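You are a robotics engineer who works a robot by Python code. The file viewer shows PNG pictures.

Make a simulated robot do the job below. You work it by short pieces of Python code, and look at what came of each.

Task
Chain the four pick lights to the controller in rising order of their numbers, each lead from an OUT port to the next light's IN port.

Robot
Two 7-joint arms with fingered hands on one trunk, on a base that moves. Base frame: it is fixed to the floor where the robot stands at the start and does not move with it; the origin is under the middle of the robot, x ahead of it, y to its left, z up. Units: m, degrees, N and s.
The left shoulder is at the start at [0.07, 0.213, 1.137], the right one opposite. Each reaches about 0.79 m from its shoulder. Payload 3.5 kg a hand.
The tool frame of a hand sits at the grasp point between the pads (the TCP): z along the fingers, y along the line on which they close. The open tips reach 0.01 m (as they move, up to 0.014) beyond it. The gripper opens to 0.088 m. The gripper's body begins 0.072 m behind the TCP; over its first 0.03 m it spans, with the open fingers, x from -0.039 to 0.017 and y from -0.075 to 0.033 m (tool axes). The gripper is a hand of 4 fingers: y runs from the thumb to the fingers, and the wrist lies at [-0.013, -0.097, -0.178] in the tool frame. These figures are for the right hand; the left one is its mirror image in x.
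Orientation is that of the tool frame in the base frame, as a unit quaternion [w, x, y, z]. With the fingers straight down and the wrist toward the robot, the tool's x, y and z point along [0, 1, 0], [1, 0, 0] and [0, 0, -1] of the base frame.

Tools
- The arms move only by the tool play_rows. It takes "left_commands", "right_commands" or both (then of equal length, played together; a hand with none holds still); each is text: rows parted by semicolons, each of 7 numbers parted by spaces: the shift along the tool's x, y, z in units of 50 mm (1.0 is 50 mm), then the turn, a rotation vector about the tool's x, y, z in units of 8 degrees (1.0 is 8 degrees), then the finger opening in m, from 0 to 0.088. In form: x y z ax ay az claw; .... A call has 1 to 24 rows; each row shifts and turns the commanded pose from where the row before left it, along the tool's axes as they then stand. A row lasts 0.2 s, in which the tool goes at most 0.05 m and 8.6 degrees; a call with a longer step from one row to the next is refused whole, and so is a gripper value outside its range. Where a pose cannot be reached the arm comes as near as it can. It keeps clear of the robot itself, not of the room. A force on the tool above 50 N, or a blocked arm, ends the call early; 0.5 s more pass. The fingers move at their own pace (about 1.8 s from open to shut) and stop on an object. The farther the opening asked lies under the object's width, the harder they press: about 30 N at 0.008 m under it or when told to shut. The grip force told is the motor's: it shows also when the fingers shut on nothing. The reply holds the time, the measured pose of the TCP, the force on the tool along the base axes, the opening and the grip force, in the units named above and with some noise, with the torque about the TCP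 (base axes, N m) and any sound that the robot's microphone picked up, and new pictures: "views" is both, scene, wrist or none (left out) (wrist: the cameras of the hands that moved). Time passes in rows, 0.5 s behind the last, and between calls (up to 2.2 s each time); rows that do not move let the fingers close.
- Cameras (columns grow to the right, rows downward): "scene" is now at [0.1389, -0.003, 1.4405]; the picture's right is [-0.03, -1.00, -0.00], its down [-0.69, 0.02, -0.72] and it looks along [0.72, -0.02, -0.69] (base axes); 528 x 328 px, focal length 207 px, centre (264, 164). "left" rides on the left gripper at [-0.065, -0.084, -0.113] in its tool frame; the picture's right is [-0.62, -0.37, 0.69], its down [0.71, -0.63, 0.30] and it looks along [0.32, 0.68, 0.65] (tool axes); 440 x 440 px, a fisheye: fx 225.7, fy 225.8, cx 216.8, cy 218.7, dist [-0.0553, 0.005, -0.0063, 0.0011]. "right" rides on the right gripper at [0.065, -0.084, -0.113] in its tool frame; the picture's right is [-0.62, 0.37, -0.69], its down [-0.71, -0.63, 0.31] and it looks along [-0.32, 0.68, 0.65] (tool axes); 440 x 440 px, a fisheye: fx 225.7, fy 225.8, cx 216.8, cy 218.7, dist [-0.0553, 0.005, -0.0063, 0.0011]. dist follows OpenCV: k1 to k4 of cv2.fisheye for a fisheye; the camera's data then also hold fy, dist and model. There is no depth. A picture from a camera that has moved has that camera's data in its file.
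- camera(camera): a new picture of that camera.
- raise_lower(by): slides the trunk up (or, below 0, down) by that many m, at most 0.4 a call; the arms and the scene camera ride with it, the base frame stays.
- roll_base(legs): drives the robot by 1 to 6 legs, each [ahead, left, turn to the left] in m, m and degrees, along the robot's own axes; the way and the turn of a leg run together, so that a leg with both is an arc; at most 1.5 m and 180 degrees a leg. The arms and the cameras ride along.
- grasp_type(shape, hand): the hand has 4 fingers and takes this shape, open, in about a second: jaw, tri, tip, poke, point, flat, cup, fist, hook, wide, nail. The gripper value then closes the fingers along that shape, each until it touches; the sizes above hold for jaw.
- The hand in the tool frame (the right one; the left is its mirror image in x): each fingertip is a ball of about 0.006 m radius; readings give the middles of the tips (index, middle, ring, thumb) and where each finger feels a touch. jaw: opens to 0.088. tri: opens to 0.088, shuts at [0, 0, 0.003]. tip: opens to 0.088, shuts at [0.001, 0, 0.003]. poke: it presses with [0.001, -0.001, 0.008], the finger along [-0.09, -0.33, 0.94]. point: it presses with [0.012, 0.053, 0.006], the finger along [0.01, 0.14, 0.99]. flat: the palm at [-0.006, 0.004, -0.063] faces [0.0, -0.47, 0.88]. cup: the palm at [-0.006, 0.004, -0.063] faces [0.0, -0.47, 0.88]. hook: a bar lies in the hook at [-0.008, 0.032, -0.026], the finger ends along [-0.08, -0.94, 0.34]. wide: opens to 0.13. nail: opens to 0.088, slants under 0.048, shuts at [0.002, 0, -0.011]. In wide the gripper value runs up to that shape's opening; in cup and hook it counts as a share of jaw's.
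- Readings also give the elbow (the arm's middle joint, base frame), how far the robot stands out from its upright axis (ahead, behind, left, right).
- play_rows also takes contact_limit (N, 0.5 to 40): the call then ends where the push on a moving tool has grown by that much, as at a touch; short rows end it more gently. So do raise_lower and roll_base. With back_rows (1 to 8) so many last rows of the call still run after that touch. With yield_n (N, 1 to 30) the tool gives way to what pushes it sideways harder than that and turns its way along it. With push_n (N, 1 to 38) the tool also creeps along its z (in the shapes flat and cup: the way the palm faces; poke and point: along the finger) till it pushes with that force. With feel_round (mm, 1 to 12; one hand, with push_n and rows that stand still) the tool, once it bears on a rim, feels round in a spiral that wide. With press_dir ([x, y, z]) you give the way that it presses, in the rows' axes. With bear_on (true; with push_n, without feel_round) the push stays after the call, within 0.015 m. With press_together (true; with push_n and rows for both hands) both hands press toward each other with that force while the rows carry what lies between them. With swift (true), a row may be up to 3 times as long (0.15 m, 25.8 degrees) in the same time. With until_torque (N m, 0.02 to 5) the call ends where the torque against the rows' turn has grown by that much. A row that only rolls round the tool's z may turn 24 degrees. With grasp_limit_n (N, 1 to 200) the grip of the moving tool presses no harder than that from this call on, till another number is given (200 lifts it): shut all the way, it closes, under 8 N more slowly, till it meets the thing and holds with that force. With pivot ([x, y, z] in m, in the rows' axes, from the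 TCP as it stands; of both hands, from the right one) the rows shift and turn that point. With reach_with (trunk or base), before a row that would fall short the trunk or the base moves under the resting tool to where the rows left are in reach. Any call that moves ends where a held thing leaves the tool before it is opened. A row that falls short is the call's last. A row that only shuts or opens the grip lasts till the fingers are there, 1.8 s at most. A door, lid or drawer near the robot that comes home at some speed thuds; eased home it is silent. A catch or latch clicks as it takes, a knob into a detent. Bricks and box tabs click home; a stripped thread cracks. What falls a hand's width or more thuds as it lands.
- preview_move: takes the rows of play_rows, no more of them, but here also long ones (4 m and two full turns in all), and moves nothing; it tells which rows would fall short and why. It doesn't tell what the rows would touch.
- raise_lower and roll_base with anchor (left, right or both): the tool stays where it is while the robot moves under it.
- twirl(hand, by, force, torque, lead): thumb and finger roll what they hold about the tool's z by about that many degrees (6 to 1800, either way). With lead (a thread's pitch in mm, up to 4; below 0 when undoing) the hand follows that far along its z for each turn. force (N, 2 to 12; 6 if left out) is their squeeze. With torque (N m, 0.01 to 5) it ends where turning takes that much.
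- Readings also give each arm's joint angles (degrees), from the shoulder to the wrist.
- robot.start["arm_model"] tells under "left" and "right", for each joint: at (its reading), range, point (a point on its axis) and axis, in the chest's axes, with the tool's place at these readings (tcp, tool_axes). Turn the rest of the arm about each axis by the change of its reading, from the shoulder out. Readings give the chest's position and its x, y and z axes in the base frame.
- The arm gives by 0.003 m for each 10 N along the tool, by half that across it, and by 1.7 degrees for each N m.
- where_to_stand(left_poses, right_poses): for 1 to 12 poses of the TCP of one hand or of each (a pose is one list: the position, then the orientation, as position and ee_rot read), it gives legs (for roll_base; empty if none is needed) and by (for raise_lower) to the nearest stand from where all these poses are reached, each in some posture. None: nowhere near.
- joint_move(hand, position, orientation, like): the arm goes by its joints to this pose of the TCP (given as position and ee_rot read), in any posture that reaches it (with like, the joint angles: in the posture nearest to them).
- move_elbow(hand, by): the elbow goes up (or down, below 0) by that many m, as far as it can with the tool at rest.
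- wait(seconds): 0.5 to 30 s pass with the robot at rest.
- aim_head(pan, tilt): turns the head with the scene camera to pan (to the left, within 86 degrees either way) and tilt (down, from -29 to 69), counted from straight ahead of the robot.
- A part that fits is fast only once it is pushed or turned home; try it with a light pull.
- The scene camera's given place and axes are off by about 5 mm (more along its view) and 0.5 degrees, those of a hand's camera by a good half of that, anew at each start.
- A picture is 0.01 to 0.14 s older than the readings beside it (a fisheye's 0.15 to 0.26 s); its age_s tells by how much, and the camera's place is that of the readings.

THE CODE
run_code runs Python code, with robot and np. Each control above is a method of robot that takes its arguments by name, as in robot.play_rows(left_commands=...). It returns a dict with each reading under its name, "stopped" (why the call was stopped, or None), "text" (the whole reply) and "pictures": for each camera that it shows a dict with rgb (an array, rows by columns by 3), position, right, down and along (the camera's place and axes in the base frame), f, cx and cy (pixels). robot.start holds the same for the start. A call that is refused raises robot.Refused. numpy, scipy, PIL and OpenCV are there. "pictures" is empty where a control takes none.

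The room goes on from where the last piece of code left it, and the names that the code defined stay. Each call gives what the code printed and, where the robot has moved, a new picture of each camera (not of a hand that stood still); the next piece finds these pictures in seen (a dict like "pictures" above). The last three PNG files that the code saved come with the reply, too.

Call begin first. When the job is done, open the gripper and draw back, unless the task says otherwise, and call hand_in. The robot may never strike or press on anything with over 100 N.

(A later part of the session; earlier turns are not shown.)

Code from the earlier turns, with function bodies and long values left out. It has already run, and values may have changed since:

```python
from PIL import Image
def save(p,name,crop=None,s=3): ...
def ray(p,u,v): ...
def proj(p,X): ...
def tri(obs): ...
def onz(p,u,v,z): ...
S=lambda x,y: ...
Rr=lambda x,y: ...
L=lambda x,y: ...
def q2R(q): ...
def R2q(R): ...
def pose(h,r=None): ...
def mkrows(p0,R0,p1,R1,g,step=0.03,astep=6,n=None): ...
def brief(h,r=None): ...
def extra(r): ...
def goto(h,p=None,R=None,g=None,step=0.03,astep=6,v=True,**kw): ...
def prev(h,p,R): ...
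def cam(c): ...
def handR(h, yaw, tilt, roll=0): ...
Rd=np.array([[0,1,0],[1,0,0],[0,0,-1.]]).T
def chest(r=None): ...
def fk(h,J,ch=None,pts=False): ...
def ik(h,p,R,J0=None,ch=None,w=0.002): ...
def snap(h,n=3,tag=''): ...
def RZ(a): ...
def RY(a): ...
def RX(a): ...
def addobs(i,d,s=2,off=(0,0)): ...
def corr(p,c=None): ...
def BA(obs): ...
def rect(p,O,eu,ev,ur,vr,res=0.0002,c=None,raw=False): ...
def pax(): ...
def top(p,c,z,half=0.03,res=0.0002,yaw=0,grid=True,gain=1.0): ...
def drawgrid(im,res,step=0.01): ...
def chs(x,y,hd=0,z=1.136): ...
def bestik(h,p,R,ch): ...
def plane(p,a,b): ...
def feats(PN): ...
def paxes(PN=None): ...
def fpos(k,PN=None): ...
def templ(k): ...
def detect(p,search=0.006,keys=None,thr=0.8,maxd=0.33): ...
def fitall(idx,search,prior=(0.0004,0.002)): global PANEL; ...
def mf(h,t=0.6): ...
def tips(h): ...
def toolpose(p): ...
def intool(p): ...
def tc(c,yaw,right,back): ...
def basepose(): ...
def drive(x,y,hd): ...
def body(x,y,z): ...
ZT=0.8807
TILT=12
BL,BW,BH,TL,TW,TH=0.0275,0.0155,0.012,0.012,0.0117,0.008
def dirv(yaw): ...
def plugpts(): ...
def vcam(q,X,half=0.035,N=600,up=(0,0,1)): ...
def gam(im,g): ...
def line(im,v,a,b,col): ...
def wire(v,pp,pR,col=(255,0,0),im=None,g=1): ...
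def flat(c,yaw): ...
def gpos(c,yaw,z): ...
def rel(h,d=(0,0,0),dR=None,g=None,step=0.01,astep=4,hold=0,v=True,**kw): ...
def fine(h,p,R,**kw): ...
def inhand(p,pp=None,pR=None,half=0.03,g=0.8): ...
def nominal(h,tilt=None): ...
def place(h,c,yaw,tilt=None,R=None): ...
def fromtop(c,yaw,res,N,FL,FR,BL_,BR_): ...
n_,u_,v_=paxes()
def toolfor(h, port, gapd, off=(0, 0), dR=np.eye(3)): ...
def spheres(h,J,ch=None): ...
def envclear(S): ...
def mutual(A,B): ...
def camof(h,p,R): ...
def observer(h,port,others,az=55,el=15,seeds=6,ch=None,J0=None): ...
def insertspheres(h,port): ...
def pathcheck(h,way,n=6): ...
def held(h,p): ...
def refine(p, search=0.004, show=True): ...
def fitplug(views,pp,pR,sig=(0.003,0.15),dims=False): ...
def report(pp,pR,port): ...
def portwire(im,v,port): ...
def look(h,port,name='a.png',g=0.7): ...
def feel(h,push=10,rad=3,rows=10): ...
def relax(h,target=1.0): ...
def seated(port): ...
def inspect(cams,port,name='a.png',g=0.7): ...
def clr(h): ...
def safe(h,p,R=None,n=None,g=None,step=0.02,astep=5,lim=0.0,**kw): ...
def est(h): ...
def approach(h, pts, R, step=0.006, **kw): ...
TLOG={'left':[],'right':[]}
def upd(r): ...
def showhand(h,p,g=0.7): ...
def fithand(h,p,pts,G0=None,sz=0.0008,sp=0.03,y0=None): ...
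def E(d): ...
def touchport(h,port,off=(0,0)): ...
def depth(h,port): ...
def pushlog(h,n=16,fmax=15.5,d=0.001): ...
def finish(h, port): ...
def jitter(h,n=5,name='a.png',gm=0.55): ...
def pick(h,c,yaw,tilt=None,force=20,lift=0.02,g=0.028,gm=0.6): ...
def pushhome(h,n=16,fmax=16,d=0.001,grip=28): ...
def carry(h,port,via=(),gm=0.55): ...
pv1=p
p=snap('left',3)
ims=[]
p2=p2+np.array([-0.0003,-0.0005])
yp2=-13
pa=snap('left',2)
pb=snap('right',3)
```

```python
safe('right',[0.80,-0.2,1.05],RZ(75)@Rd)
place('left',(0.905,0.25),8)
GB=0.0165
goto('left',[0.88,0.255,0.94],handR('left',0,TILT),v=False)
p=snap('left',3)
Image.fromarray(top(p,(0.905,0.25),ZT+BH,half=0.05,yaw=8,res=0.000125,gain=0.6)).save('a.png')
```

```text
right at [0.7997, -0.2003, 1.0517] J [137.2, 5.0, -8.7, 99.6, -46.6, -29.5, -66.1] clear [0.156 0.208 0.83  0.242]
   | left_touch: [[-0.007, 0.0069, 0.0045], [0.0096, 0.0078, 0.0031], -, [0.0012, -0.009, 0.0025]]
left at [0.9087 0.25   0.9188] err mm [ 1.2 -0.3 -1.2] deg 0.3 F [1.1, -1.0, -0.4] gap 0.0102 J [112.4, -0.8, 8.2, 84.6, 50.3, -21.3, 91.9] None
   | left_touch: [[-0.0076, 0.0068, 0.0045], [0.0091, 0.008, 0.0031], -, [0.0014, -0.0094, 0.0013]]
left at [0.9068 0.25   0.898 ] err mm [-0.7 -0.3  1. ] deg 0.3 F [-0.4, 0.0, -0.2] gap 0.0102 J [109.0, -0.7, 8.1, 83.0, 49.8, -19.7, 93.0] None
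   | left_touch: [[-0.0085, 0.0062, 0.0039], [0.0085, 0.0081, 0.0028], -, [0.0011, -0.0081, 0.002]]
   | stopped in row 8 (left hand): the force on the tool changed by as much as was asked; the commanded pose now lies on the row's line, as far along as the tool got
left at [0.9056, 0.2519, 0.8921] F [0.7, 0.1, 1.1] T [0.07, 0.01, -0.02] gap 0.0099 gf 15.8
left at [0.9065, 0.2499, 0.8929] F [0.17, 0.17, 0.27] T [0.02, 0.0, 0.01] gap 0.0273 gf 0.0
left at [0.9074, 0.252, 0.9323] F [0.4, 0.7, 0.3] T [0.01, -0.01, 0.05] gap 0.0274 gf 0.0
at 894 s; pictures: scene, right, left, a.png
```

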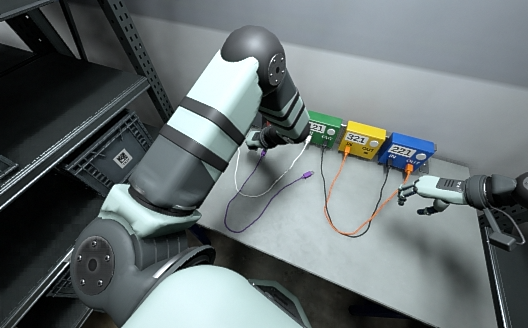

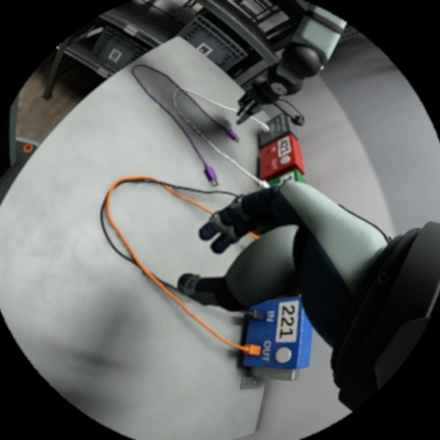

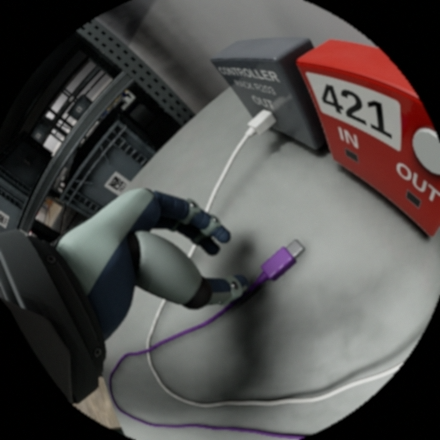

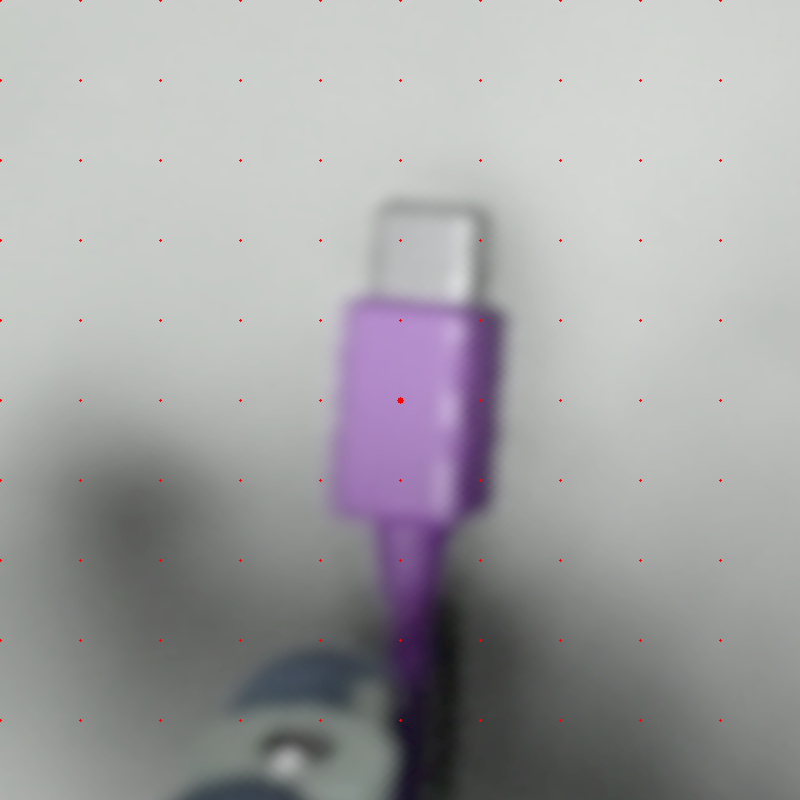

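```python
p2,yp2=fromtop((0.905,0.25),8,0.000125,800,(343,297),(469,304),(330,517),(456,524));print(p2,yp2)
ph=pick('left',p2,yp2,gm=0.6,force=18)
ph=carry('left','Rin',gm=0.6);print(mf('left'))
Image.fromarray(jitter('left',4,gm=0.6)).save('b.png')
```

```text
[0.90369157 0.24987923] 4.618272675723642
left over mm [ 0.1 -0.1 -0. ]
   | stopped in row 8 (left hand): the force on the tool changed by as much as was asked; the commanded pose now lies on the row's line, as far along as the tool got
left at [0.9014, 0.2523, 0.8932] F [0.7, 0.1, -0.2] T [0.02, 0.0, -0.01] gap 0.0274 gf 0.0
   | left_touch: [[-0.0077, 0.0068, 0.0028], [0.0078, 0.006, 0.0023], -, [0.0002, -0.0097, 0.0015]]
left at [0.9012, 0.251, 0.8939] F [-0.22, -0.18, 0.11] T [-0.01, -0.01, 0.0] gap 0.01 gf 17.8
   | left_touch: [[-0.0068, 0.0062, 0.0027], [0.0082, 0.0063, 0.0025], -, [-0.0003, -0.01, 0.0024]]
left at [0.9026, 0.2509, 0.9129] F [0.12, 0.13, 0.04] T [0.02, 0.03, -0.01] gap 0.0099 gf 18.6
gap 0.0094 gf 17.9 tips mm [[-7.1, 9.5, 3.4], [7.2, 9.8, 3.4], [0.8, -13.1, 2.0]] sd max 1.05
left at [0.9387, 0.2531, 0.9329] J [111.9, -1.1, 6.0, 78.5, 49.1, -23.1, 84.4] clear [0.037 0.033 0.375 0.686]
12 [[-0.007   0.0061  0.003 ]
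 [ 0.0072  0.0067  0.0031]
 [ 0.0004 -0.0099  0.0018]] 0.0008 0.0101
[-0.2  -0.26  0.03]
gap 0.0099 gf 18.5 tips mm [[-6.8, 9.8, 3.2], [7.7, 10.3, 3.0], [-0.4, -13.1, 2.6]] sd max 0.43
at 914 s; pictures: scene, left, a.png, b.png
```

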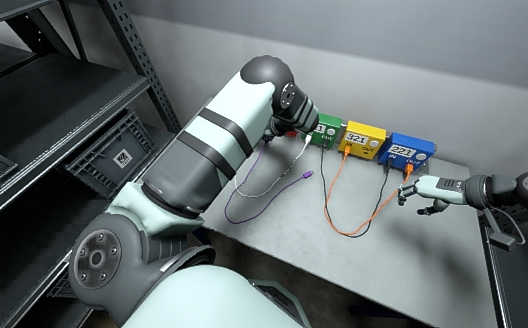

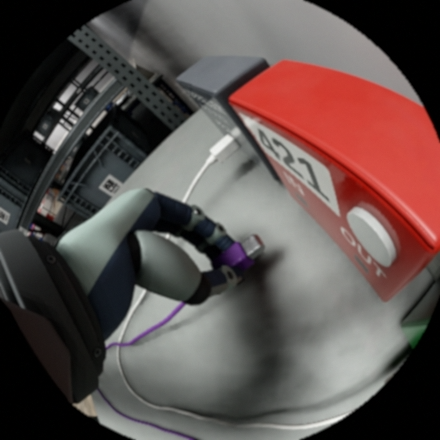

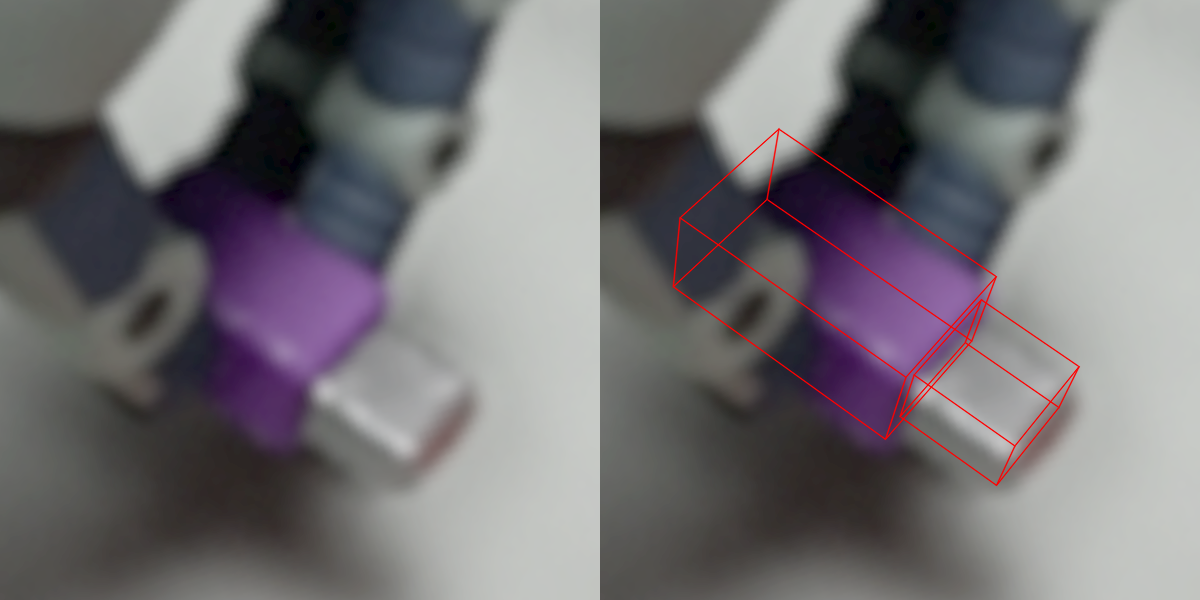

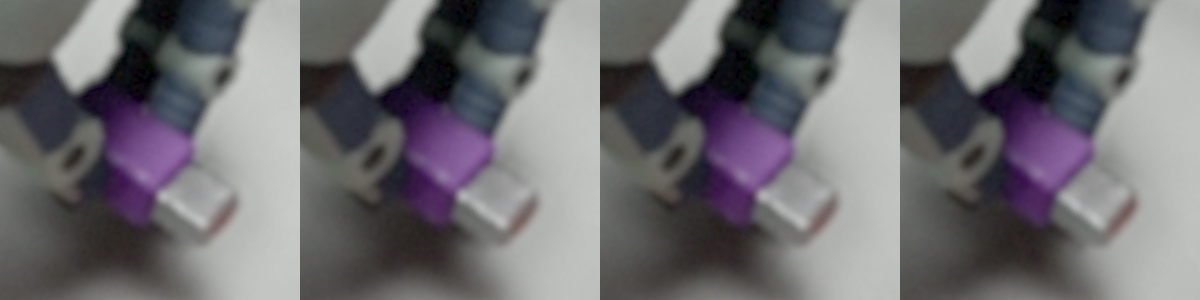

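```python
fithand('left',ph,E({'sLU-bLU':[(215,168),(300,222),(380,282)],'sRD-bRD':[(215,410),(268,450)],'tLU-rLU':[(395,326),(465,378)],'tRD-rRD':[(320,445),(385,488)],'tLD-tRD':[(472,425),(428,475)],'sLU-sRU':[(372,318),(318,372)]}))
touchport('left','Rin',off=(-0.0004,-0.0003))
```

```text
y0 -0.002 shift mm [ 1.6 -2.3  1. ] rot deg [-0.5 -2.2 -1.6] res [ 0.1  0.9 -0.3 -0.7 -1.  -0.3 -1.1  0.8  1.7 -1.  -0.8  0.6  1.1  0.2
  0.5  0.5 -0.3 -1.3 -0.4]
[-0.0169 -0.0023  0.008 ]
left over mm [ 0.4  0.1 -0.1]
   | left_touch: [[-0.0071, 0.0059, 0.0029], [0.0094, 0.0057, 0.003], -, [0.0002, -0.0098, 0.002]]
   | stopped in row 10 (left hand): the force on the tool changed by as much as was asked; the commanded pose now lies on the row's line, as far along as the tool got
left at [0.9838, 0.2606, 0.9322] F [-1.2, 0.2, 2.0] T [0.06, -0.04, -0.02] gap 0.01 gf 17.8
F nuv [-0.6  0.8 -1.2]
tip: gap -2.8 right -0.2 down -0.4 mm; roll -0.1 pitch(down+) -0.0 yaw(left+) -0.4
at 924 s; pictures: scene, left, a.png
```

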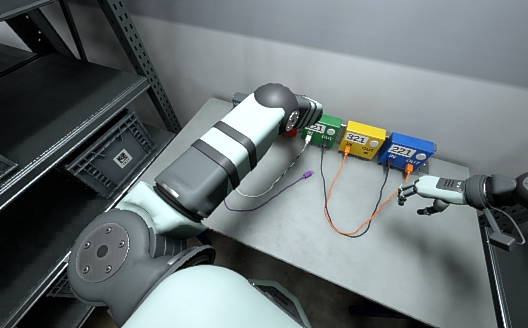

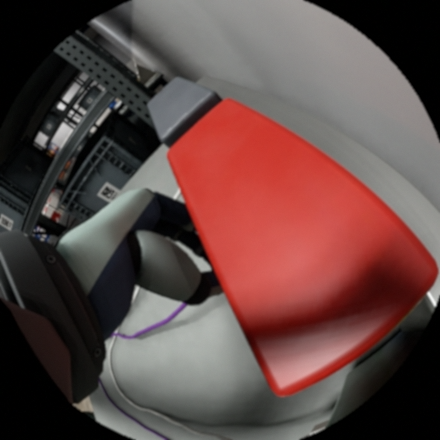

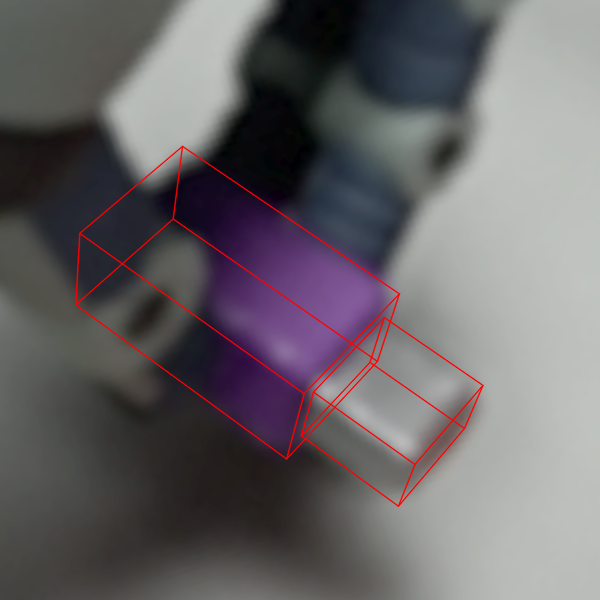

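```python
rel('left',-0.0005*v_+0.0003*u_,v=False)
pushlog('left',n=4,fmax=6);depth('left','Rin')
```

```text
n -27.3 F nuv [-0.6  0.6 -1. ] T [0.01, -0.01, -0.02] 0.01 []
n -27.4 F nuv [-1.9  0.4 -0.6] T [0.01, 0.01, 0.01] 0.01 []
n -26.1 F nuv [-3.6 -0.6 -1.2] T [-0.03, -0.03, 0.02] 0.0099 []
n -24.2 F nuv [-3.8 -1.3 -1.4] T [0.06, -0.01, 0.05] 0.0094 []
tip: gap -5.8 right -0.4 down -1.1 mm; roll -0.1 pitch(down+) -0.0 yaw(left+) -0.3
at 928 s; pictures: scene
```

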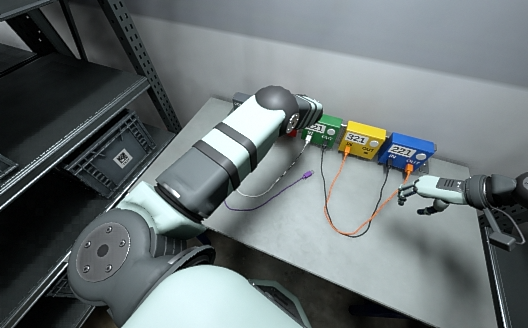

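```python
ok=pushhome('left',n=16,grip=30);depth('left','Rin');print(ok)
```

```text
n -23.9 F nuv [-3.7 -2.2 -0.7] T [0.03, 0.01, 0.05] 0.0068 29.6 []
n -23.7 F nuv [-4.4 -1.3 -1.2] T [0.03, 0.0, 0.01] 0.0068 29.8 []
n -22.8 F nuv [-7.2 -1.3 -1.6] T [0.01, 0.01, 0.03] 0.0067 30.4 []
n -23.4 F nuv [-7.  -1.1 -2. ] T [0.01, 0.02, 0.03] 0.0067 30.0 []
n -22.7 F nuv [-8.3 -1.  -2.6] T [0.03, -0.01, 0.03] 0.0061 30.2 []
n -22.4 F nuv [-9.5 -0.3 -2.3] T [0.03, -0.02, -0.02] 0.0061 30.3 []
n -21.6 F nuv [-10.6  -0.5  -2.3] T [0.03, -0.02, -0.01] 0.0061 30.4 []
n -21.4 F nuv [-12.   -0.9  -2.2] T [-0.01, 0.03, -0.04] 0.0061 29.4 []
n -17.7 F nuv [-9.3 -0.2 -3.8] T [0.01, -0.06, -0.01] 0.0061 30.1 ['heard: snap']
n -17.7 F nuv [-9.2  0.2 -3.5] T [0.0, 0.0, -0.01] 0.0061 29.7 []
n -16.0 F nuv [-11.7  -0.6  -3.8] T [-0.03, 0.02, 0.01] 0.0061 29.8 []
tip: gap -14.0 right -0.3 down -0.8 mm; roll 0.1 pitch(down+) 0.2 yaw(left+) -0.1
True
at 939 s; pictures: scene, left
```

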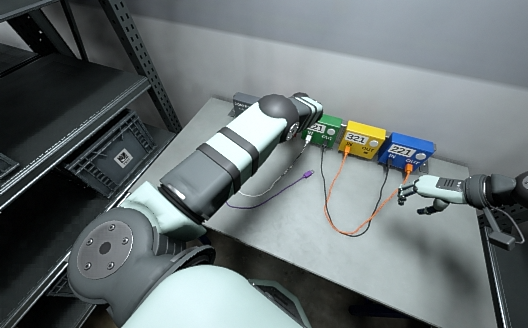

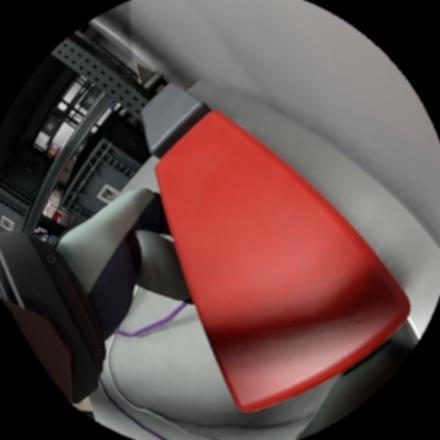

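```python
finish('left','Rin')
inspect(['left'],'Rin',g=0.6)
safe('left',[0.87,0.2,1.03],handR('left',-20,TILT))
safe('left',body(0.45,0.08,1.07),RZ(-10)@Rd)
safe('right',body(0.46,-0.22,1.06),RZ(-10)@Rd)
drive(0.36,0.15,20)
upd(robot.aim_head(pan=-25,tilt=52))
print(clr('left'),clr('right'))
for y in [-35,-20]: print(ik('right',gpos((0.88,0.066),y,0.892),handR('right',y,TILT),[110,0,10,90,55,-20,100]))
```

```text
-8.5  -6.2  -3.6  -1.6  0.4  1.6  4.2  
tip: gap -10.2 right 0.9 down -1.2 mm; roll 0.0 pitch(down+) -0.1 yaw(left+) -0.4
left at [0.9918, 0.26, 0.9327] F [1.24, 0.22, 0.72] T [0.0, -0.01, 0.0] gap 0.03 gf 0.1
left at [0.9389, 0.2549, 0.9617] F [1.1, 0.8, 0.7] T [-0.03, 0.01, -0.02] gap 0.03 gf 0.0
refine [] [0. 0. 0. 0. 0. 0.] res None
left at [0.871, 0.2012, 1.0284] J [139.1, -0.9, 14.2, 113.9, 45.9, -8.3, 78.3] clear [0.134 0.126 0.41  0.669]
left at [0.7979, 0.0147, 1.0693] J [154.7, -2.9, 30.0, 128.2, 24.2, 7.4, 18.5] clear [0.175 0.203 0.412 0.566]
right at [0.7628, -0.2854, 1.0615] J [155.5, -8.0, -11.1, 131.8, -12.6, 12.6, 0.3] clear [0.165 0.254 0.815 0.294]
base [ 0.361  0.15  19.731] [0.514, 0.265, 0.271, 0.274] None
[0.175 0.218 0.213 0.891] [0.165 0.131 0.512 0.543]
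(array([105.,  -7.,  15.,  75.,  59., -48., 123.]), np.float64(0.0), np.float64(0.0))
(array([107.,  -6.,  19.,  84.,  60., -35., 116.]), np.float64(0.0), np.float64(0.0))
at 969 s; pictures: scene, right, left, a.png
```

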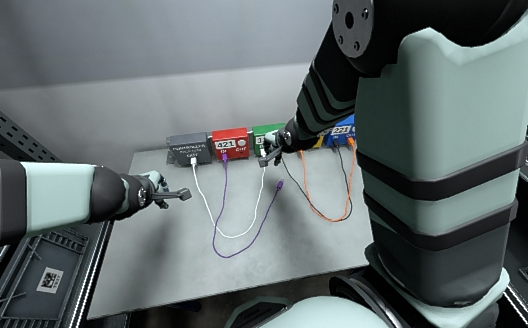

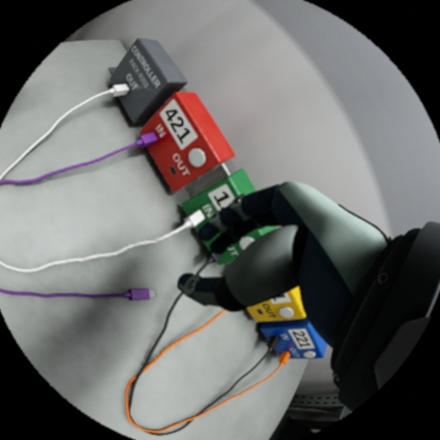

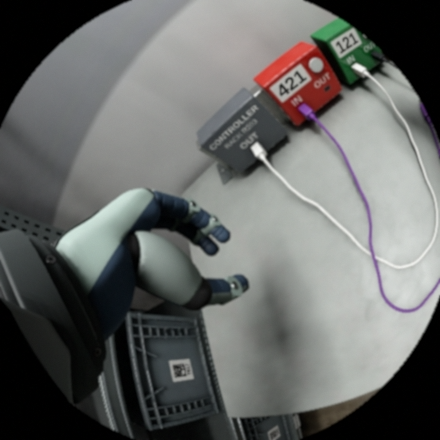

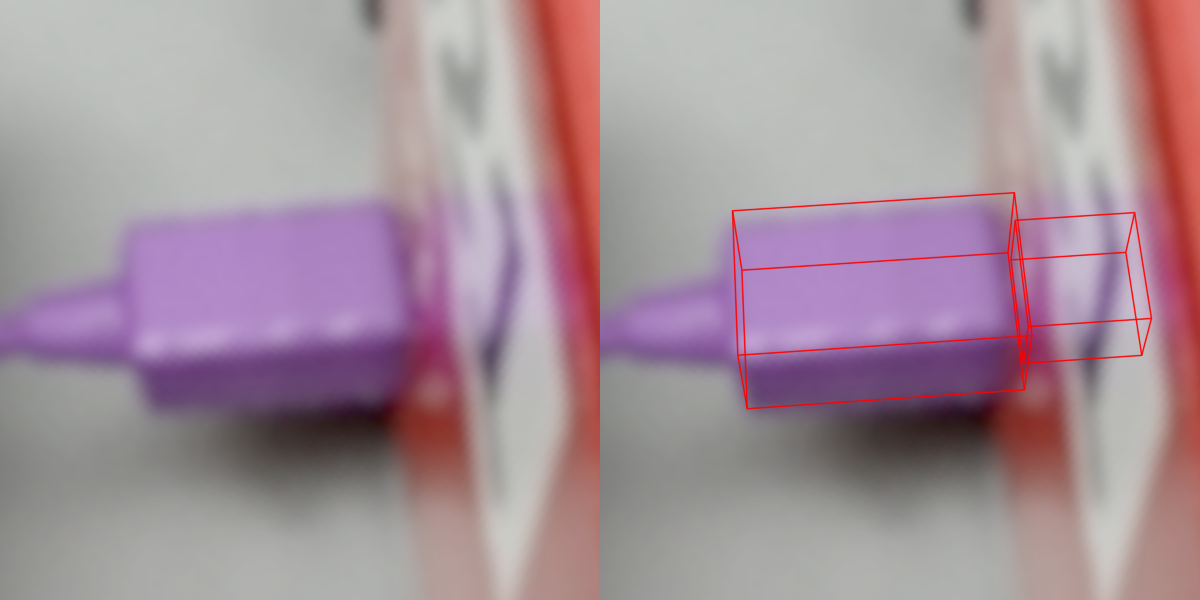

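```python
safe('right',[0.87,0.07,1.0],handR('right',20,TILT))
safe('right',[0.858,0.075,0.94],handR('right',-20,TILT))
p=snap('right',3)
Image.fromarray(top(p,(0.88,0.063),ZT+BH,half=0.05,yaw=-30,res=0.000125,gain=0.6)).save('a.png')
```

```text
right at [0.8703, 0.0705, 0.9992] J [137.4, -10.4, 15.1, 118.8, 42.9, -14.2, 99.5] clear [0.105 0.135 0.449 0.543]
right at [0.8572, 0.0738, 0.9403] J [119.7, -9.7, 16.2, 96.7, 51.1, -40.1, 124.0] clear [0.044 0.083 0.408 0.544]
at 978 s; pictures: scene, right, a.png
```

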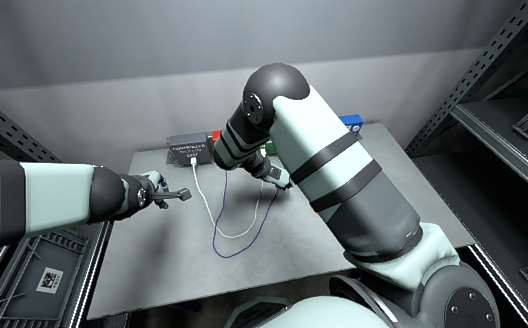

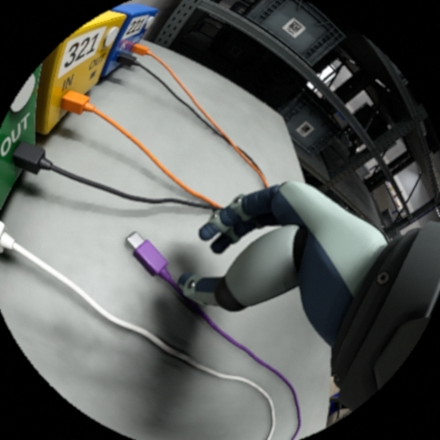

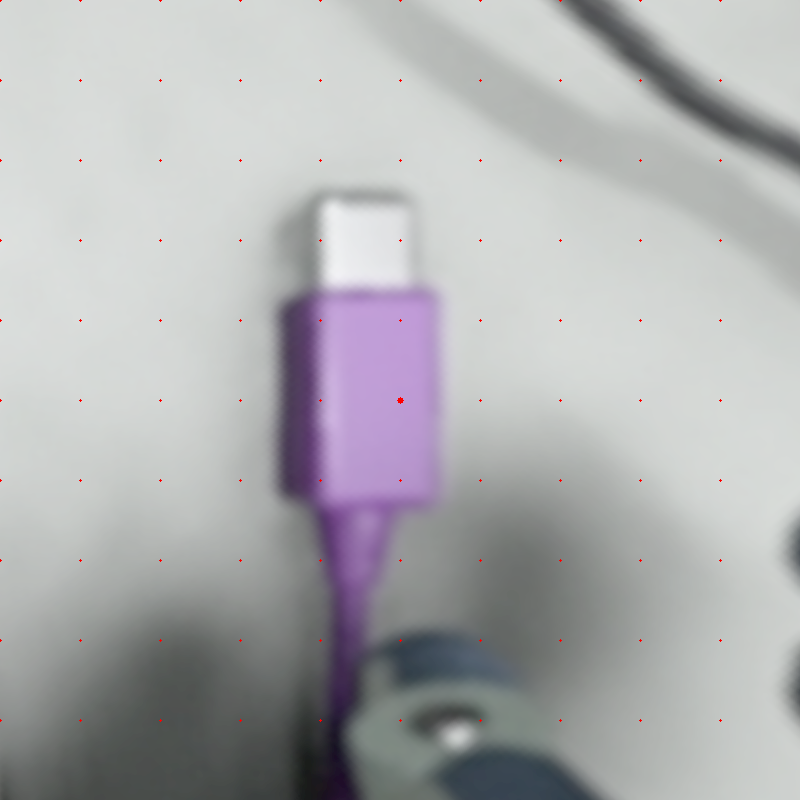

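```python
p1,yp1=fromtop((0.88,0.063),-30,0.000125,800,(315,286),(441,286),(315,507),(441,507));print(p1,yp1)
ph=pick('right',p1,yp1,gm=0.6,force=19)
safe('right',[0.885,0.05,0.965],handR('right',-30,TILT),step=0.01,astep=4)
safe('right',[0.92,-0.04,0.97],handR('right',-20,TILT),step=0.01,astep=4);print(mf('right'))
safe('right',[0.945,-0.10,0.96],handR('right',-5,TILT),step=0.01,astep=4);print(mf('right'))
ph=carry('right','Yout',gm=0.6);print(mf('right'))
Image.fromarray(jitter('right',4,gm=0.6)).save('b.png')
```

```text
[0.88175389 0.06516282] -30.0
left over mm [-0.1  0.1  0.1]
   | right_touch: [-, [-0.0111, 0.0182, 0.0099], -, -]
   | stopped in row 9 (right hand): the force on the tool changed by as much as was asked; the commanded pose now lies on the row's line, as far along as the tool got
right at [0.8811, 0.0671, 0.8922] F [-0.4, 0.2, 0.8] T [-0.01, 0.05, -0.01] gap 0.0286 gf 0.1
   | right_touch: [[0.0084, 0.0052, 0.0036], [-0.009, 0.0057, 0.0031], -, [-0.0002, -0.0104, 0.0028]]
right at [0.881, 0.0669, 0.8925] F [0.05, -0.54, 0.62] T [0.0, -0.02, 0.0] gap 0.0088 gf 19.2
   | right_touch: [[0.008, 0.0065, 0.0044], [-0.0085, 0.0069, 0.0025], -, [0.0014, -0.0092, 0.0039]]
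right at [0.8804, 0.0667, 0.9129] F [0.13, 0.16, -0.26] T [0.01, 0.02, 0.01] gap 0.0074 gf 19.4
gap 0.0075 gf 18.5 tips mm [[7.0, 10.3, 3.3], [-8.3, 9.0, 3.3], [1.2, -13.6, 1.9]] sd max 0.52
right at [0.8856, 0.0498, 0.9657] J [120.0, -6.4, 11.8, 88.9, 53.5, -48.9, 120.6] clear [0.07  0.075 0.427 0.544]
right at [0.9177, -0.0417, 0.9717] J [123.2, 1.7, 2.3, 95.3, 48.0, -34.9, 107.8] clear [0.076 0.073 0.512 0.542]
[-0.05  0.17 -0.34]
right at [0.9461, -0.0992, 0.9591] J [123.4, 7.3, -5.5, 98.5, 40.5, -18.8, 94.3] clear [0.064 0.061 0.576 0.488]
[-0.28  0.37  0.  ]
right at [0.9619, -0.0992, 0.9331] J [119.1, 7.7, -6.8, 96.2, 36.7, -12.3, 88.6] clear [0.038 0.035 0.584 0.488]
19 [[ 0.0097  0.005   0.0027]
 [-0.0077  0.0062  0.0038]
 [ 0.0012 -0.0103  0.0028]] 0.0018 0.006
[-0.03 -0.28  0.19]
gap 0.006 gf 19.3 tips mm [[10.2, 6.8, 2.6], [-7.5, 8.2, 3.4], [3.4, -14.8, 2.7]] sd max 0.0
at 1008 s; pictures: scene, right, a.png, b.png
```

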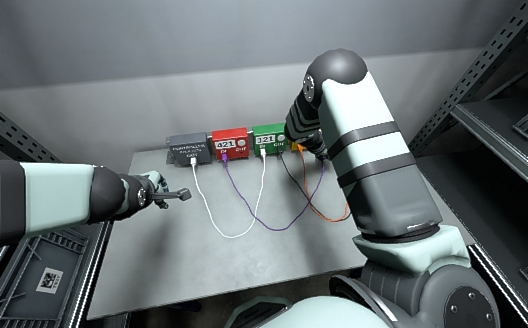

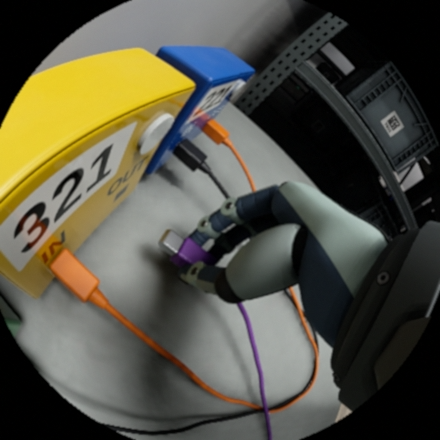

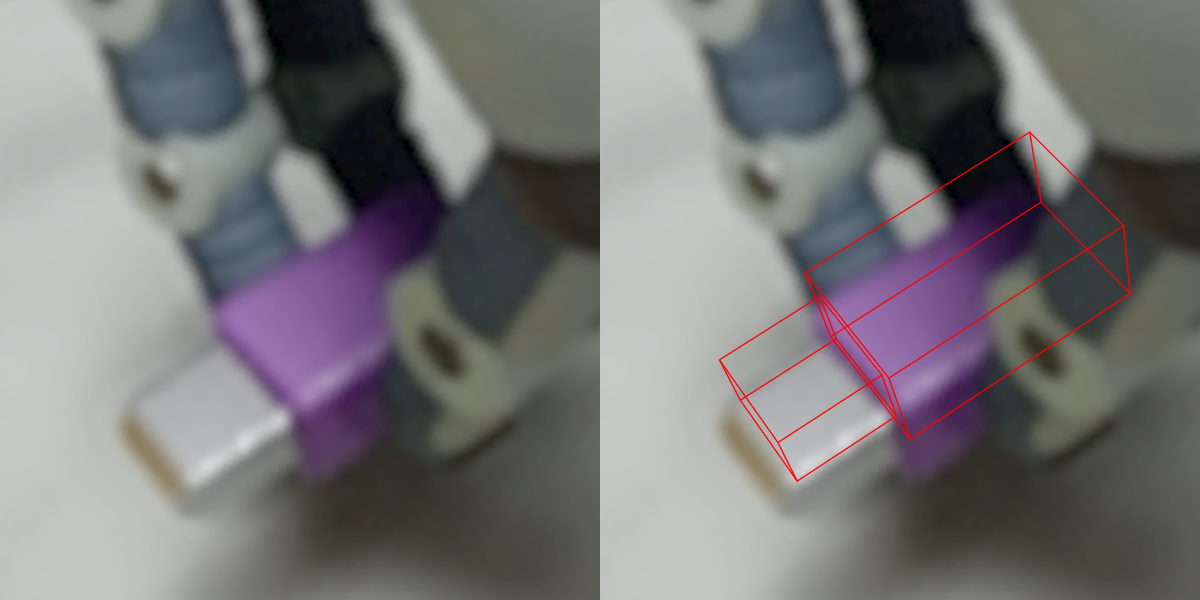

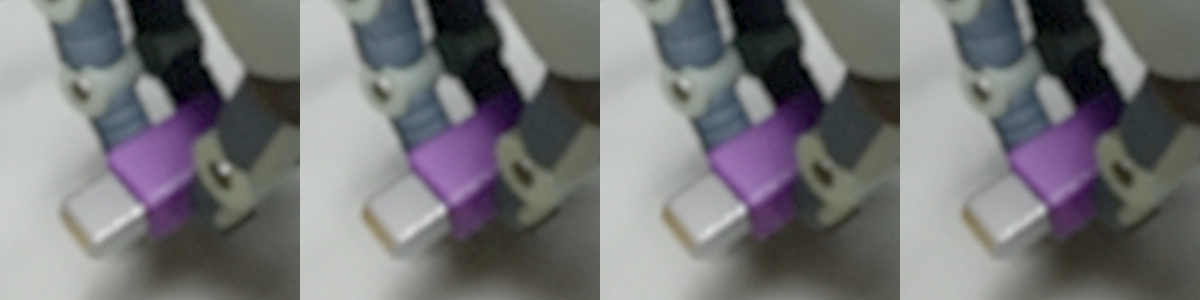

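```python
fithand('right',ph,E({'sRU-bRU':[(225,303),(320,243),(405,188)],'sLD-bLD':[(328,480),(380,443)],'tRU-rRU':[(135,398),(212,342)],'tLD-rLD':[(205,512),(290,460)],'tRD-tLD':[(120,435),(175,503)],'sRU-sLU':[(225,342),(280,400)]}),sp=0.045,y0=-0.0034)
touchport('right','Yout',off=(-0.0013,0.0005))
```

```text
y0 -0.0034 shift mm [2.9 4.6 0.3] rot deg [ 0.6 -3.2  2.1] res [ 0.3  0.2 -0.1  1.5  1.1  1.3 -0.2 -2.1 -1.1  0.9  0.1  0.1 -1.  -1.
  1.  -0.8  0.4 -1.2  0.5]
[ 0.0179 -0.0046  0.009 ]
left over mm [ 0.   0.1 -0.4]
   | right_touch: [[0.0051, 0.0067, 0.0033], [-0.0045, 0.0083, 0.0021], -, [-0.0009, -0.0097, 0.0026]]
   | stopped in row 9 (right hand): the force on the tool changed by as much as was asked; the commanded pose now lies on the row's line, as far along as the tool got
right at [1.0072, -0.1, 0.9325] F [-0.4, -0.5, 0.0] T [0.0, 0.0, 0.0] gap 0.0077 gf 18.5
F nuv [-0.4  0.3  0.3]
tip: gap -3.0 right -0.8 down 0.8 mm; roll -0.0 pitch(down+) 0.1 yaw(left+) 0.2
at 1019 s; pictures: scene, right, a.png
```

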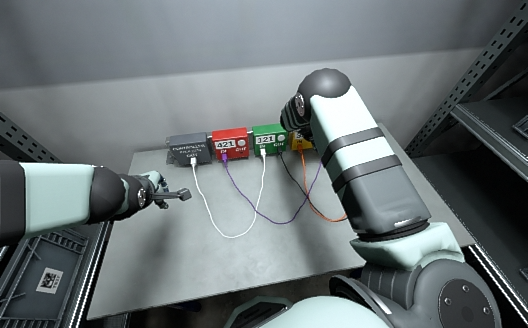

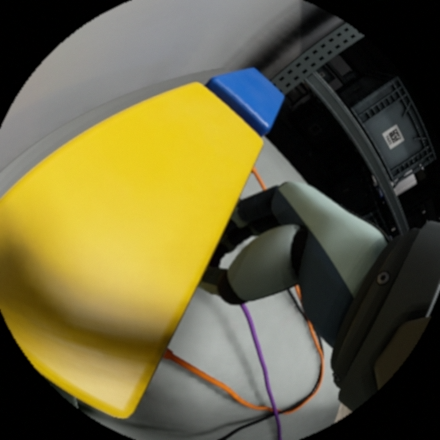

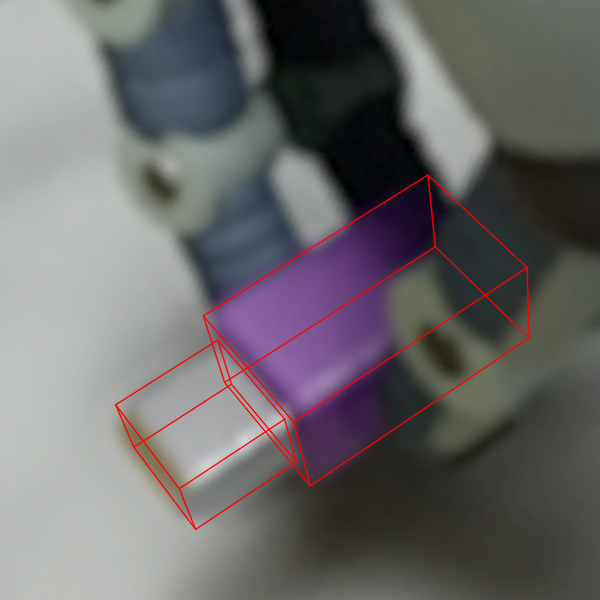

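```python
rel('right',-0.045*n_,step=0.005,v=False)
Image.fromarray(jitter('right',4,gm=0.6)).save('b.png')
ph=snap('right',3);showhand('right',ph,0.6);print(np.array(TLOG['right'][-5:]).round(4))
```

```text
gap 0.0073 gf 19.7 tips mm [[7.5, 9.4, 2.8], [-8.6, 10.1, 3.0], [0.8, -11.8, 1.8]] sd max 1.03
[[[ 0.0083  0.008   0.0032]
  [-0.0077  0.0072  0.003 ]
  [ 0.0008 -0.0077  0.0033]]

 [[ 0.0079  0.0079  0.0028]
  [-0.0073  0.0075  0.0036]
  [ 0.0014 -0.008   0.0032]]

 [[ 0.0072  0.0092  0.0024]
  [-0.0076  0.0078  0.0026]
  [ 0.0006 -0.0081  0.0029]]

 [[ 0.0061  0.0071  0.0026]
  [-0.0088  0.0069  0.0032]
  [-0.0006 -0.0084  0.003 ]]

 [[ 0.0062  0.008   0.0031]
  [-0.0083  0.0067  0.0028]
  [ 0.0001 -0.0084  0.0029]]]
at 1024 s; pictures: scene, right, b.png, a.png
```

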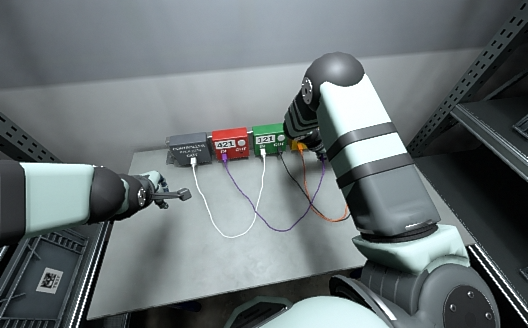

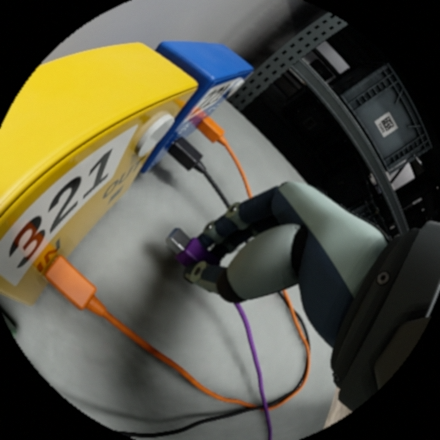

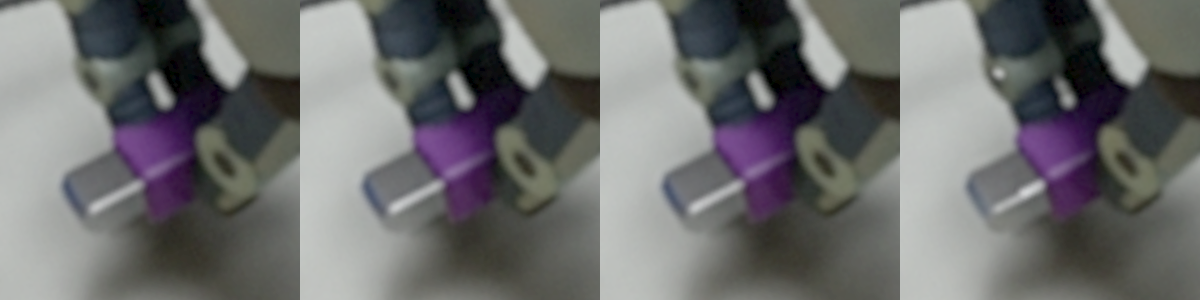

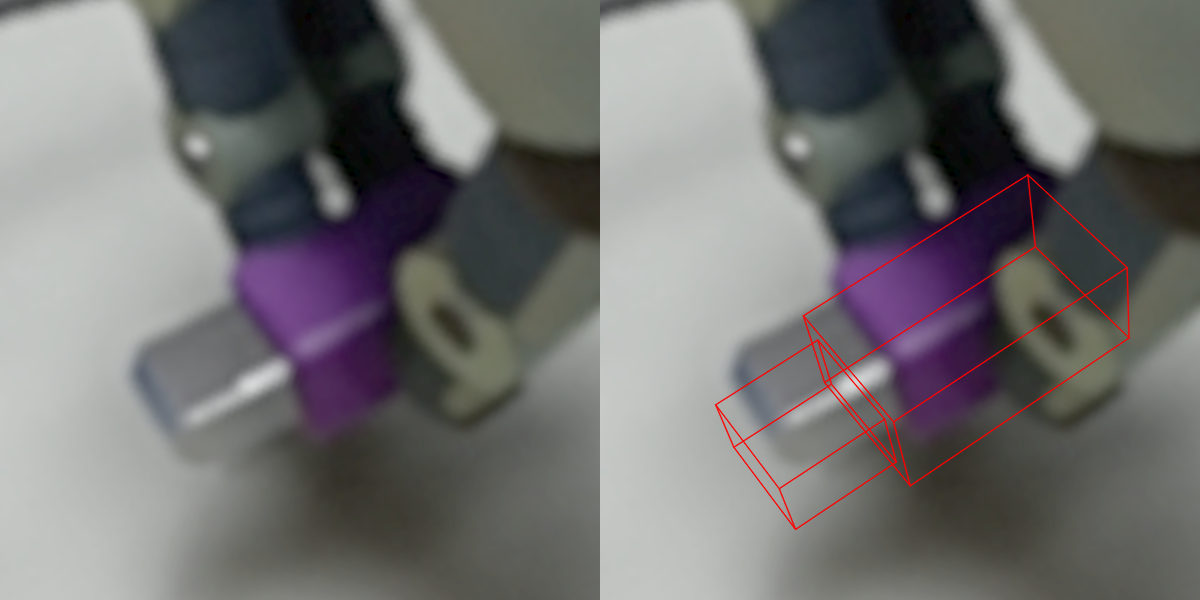

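```python
place('right',(0.935,-0.095),-10)
goto('right',[0.91,-0.09,0.94],handR('right',-5,TILT),v=False)
p=snap('right',3)
Image.fromarray(top(p,(0.935,-0.095),ZT+BH,half=0.05,yaw=-10,res=0.000125,gain=0.6)).save('a.png')
```

```text
| right_touch: [[0.0065, 0.0083, 0.0028], [-0.0084, 0.0062, 0.003], -, [0.0007, -0.0082, 0.0034]]
right at [ 0.9344 -0.0969  0.92  ] err mm [ 1.9 -2.3  0. ] deg 0.4 F [-0.2, 0.6, -0.1] gap 0.0073 J [116.7, 8.3, -2.6, 95.3, 42.6, -19.4, 100.3] None
   | right_touch: [[0.0058, 0.0073, 0.0023], [-0.0084, 0.0068, 0.0033], -, [-0.0003, -0.0081, 0.0022]]
right at [ 0.9301 -0.0944  0.8965] err mm [-2.4  0.2 -0.5] deg 0.2 F [1.0, -0.1, 0.5] gap 0.0073 J [112.7, 8.1, -2.0, 93.5, 42.3, -18.1, 101.6] None
   | right_touch: [[0.0077, 0.0067, 0.0033], [-0.0073, 0.0078, 0.0034], -, [-0.0006, -0.0093, 0.003]]
   | stopped in row 6 (right hand): the force on the tool changed by as much as was asked; the commanded pose now lies on the row's line, as far along as the tool got
right at [0.933, -0.0945, 0.8934] F [-0.1, 0.0, -0.2] T [-0.04, 0.03, 0.06] gap 0.007 gf 19.1
right at [0.9328, -0.0943, 0.8932] F [0.23, -0.01, 0.16] T [0.01, -0.03, -0.01] gap 0.0285 gf 0.1
right at [0.9314, -0.093, 0.9322] F [-0.4, 1.6, 0.5] T [0.0, -0.01, -0.04] gap 0.0285 gf 0.0
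at 1032 s; pictures: scene, right, a.png
```

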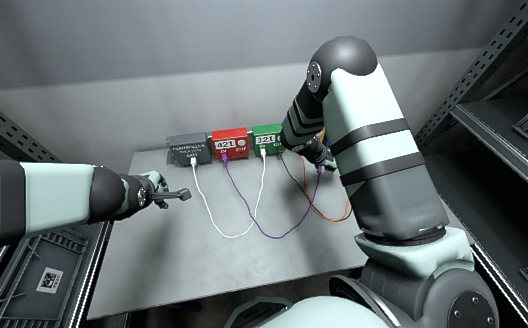

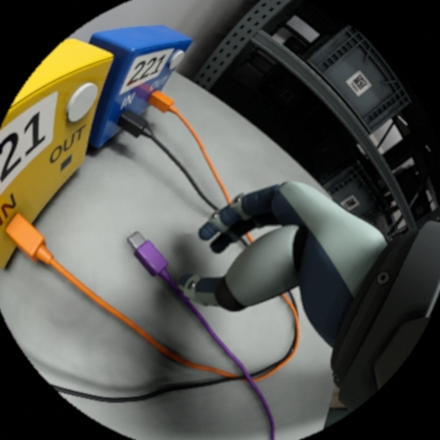

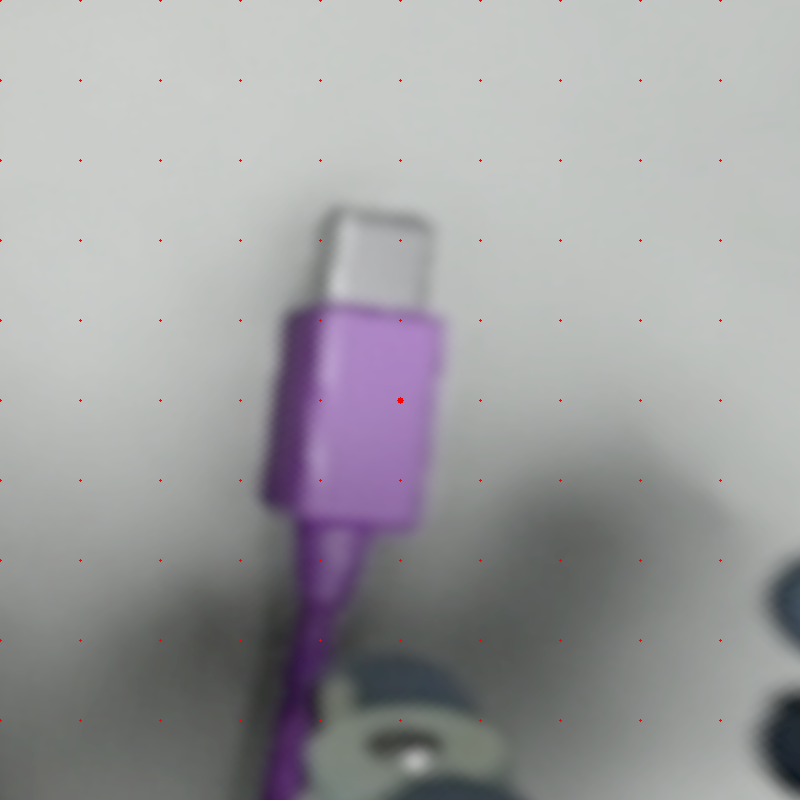

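```python
p1,yp1=fromtop((0.935,-0.095),-10,0.000125,800,(319,302),(446,315),(294,520),(420,533));print(p1,yp1)
ph=pick('right',p1,yp1,gm=0.6,force=16)
ph=carry('right','Yout',gm=0.6)
Image.fromarray(jitter('right',4,gm=0.6)).save('b.png')
```

```text
[ 0.93350234 -0.09089634] -16.67171079560866
left over mm [-0.   0.  -0.1]
   | right_touch: [-, [-0.0116, 0.0181, 0.0096], -, -]
   | stopped in row 9 (right hand): the force on the tool changed by as much as was asked; the commanded pose now lies on the row's line, as far along as the tool got
right at [0.9328, -0.091, 0.893] F [1.1, -0.7, 0.7] T [-0.01, 0.02, 0.0] gap 0.0285 gf 0.1
   | right_touch: [[0.0071, 0.0081, 0.0027], [-0.0064, 0.0071, 0.0036], -, [0.0003, -0.0088, 0.0011]]
right at [0.9323, -0.0902, 0.8943] F [0.03, -0.01, 0.24] T [0.0, 0.02, 0.02] gap 0.0122 gf 16.1
   | right_touch: [[0.007, 0.0074, 0.0028], [-0.006, 0.0077, 0.0039], -, [-0.0004, -0.0092, 0.0016]]
right at [0.9317, -0.0909, 0.9148] F [-0.01, 0.03, -0.34] T [-0.01, 0.0, 0.01] gap 0.0117 gf 16.4
gap 0.0117 gf 15.9 tips mm [[6.9, 10.8, 3.4], [-6.8, 11.6, 3.2], [0.1, -12.4, 2.5]] sd max 0.0
right at [0.9611, -0.0984, 0.9326] J [119.2, 8.6, -5.7, 96.8, 37.8, -11.1, 88.4] clear [0.036 0.036 0.582 0.489]
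12 [[ 0.007   0.0075  0.003 ]
 [-0.0071  0.0069  0.0031]
 [-0.0006 -0.0089  0.0019]] 0.0007 0.0114
gap 0.0113 gf 16.3 tips mm [[6.9, 10.8, 3.4], [-7.4, 10.4, 3.8], [0.2, -11.6, 2.0]] sd max 0.8
at 1053 s; pictures: scene, right, a.png, b.png
```

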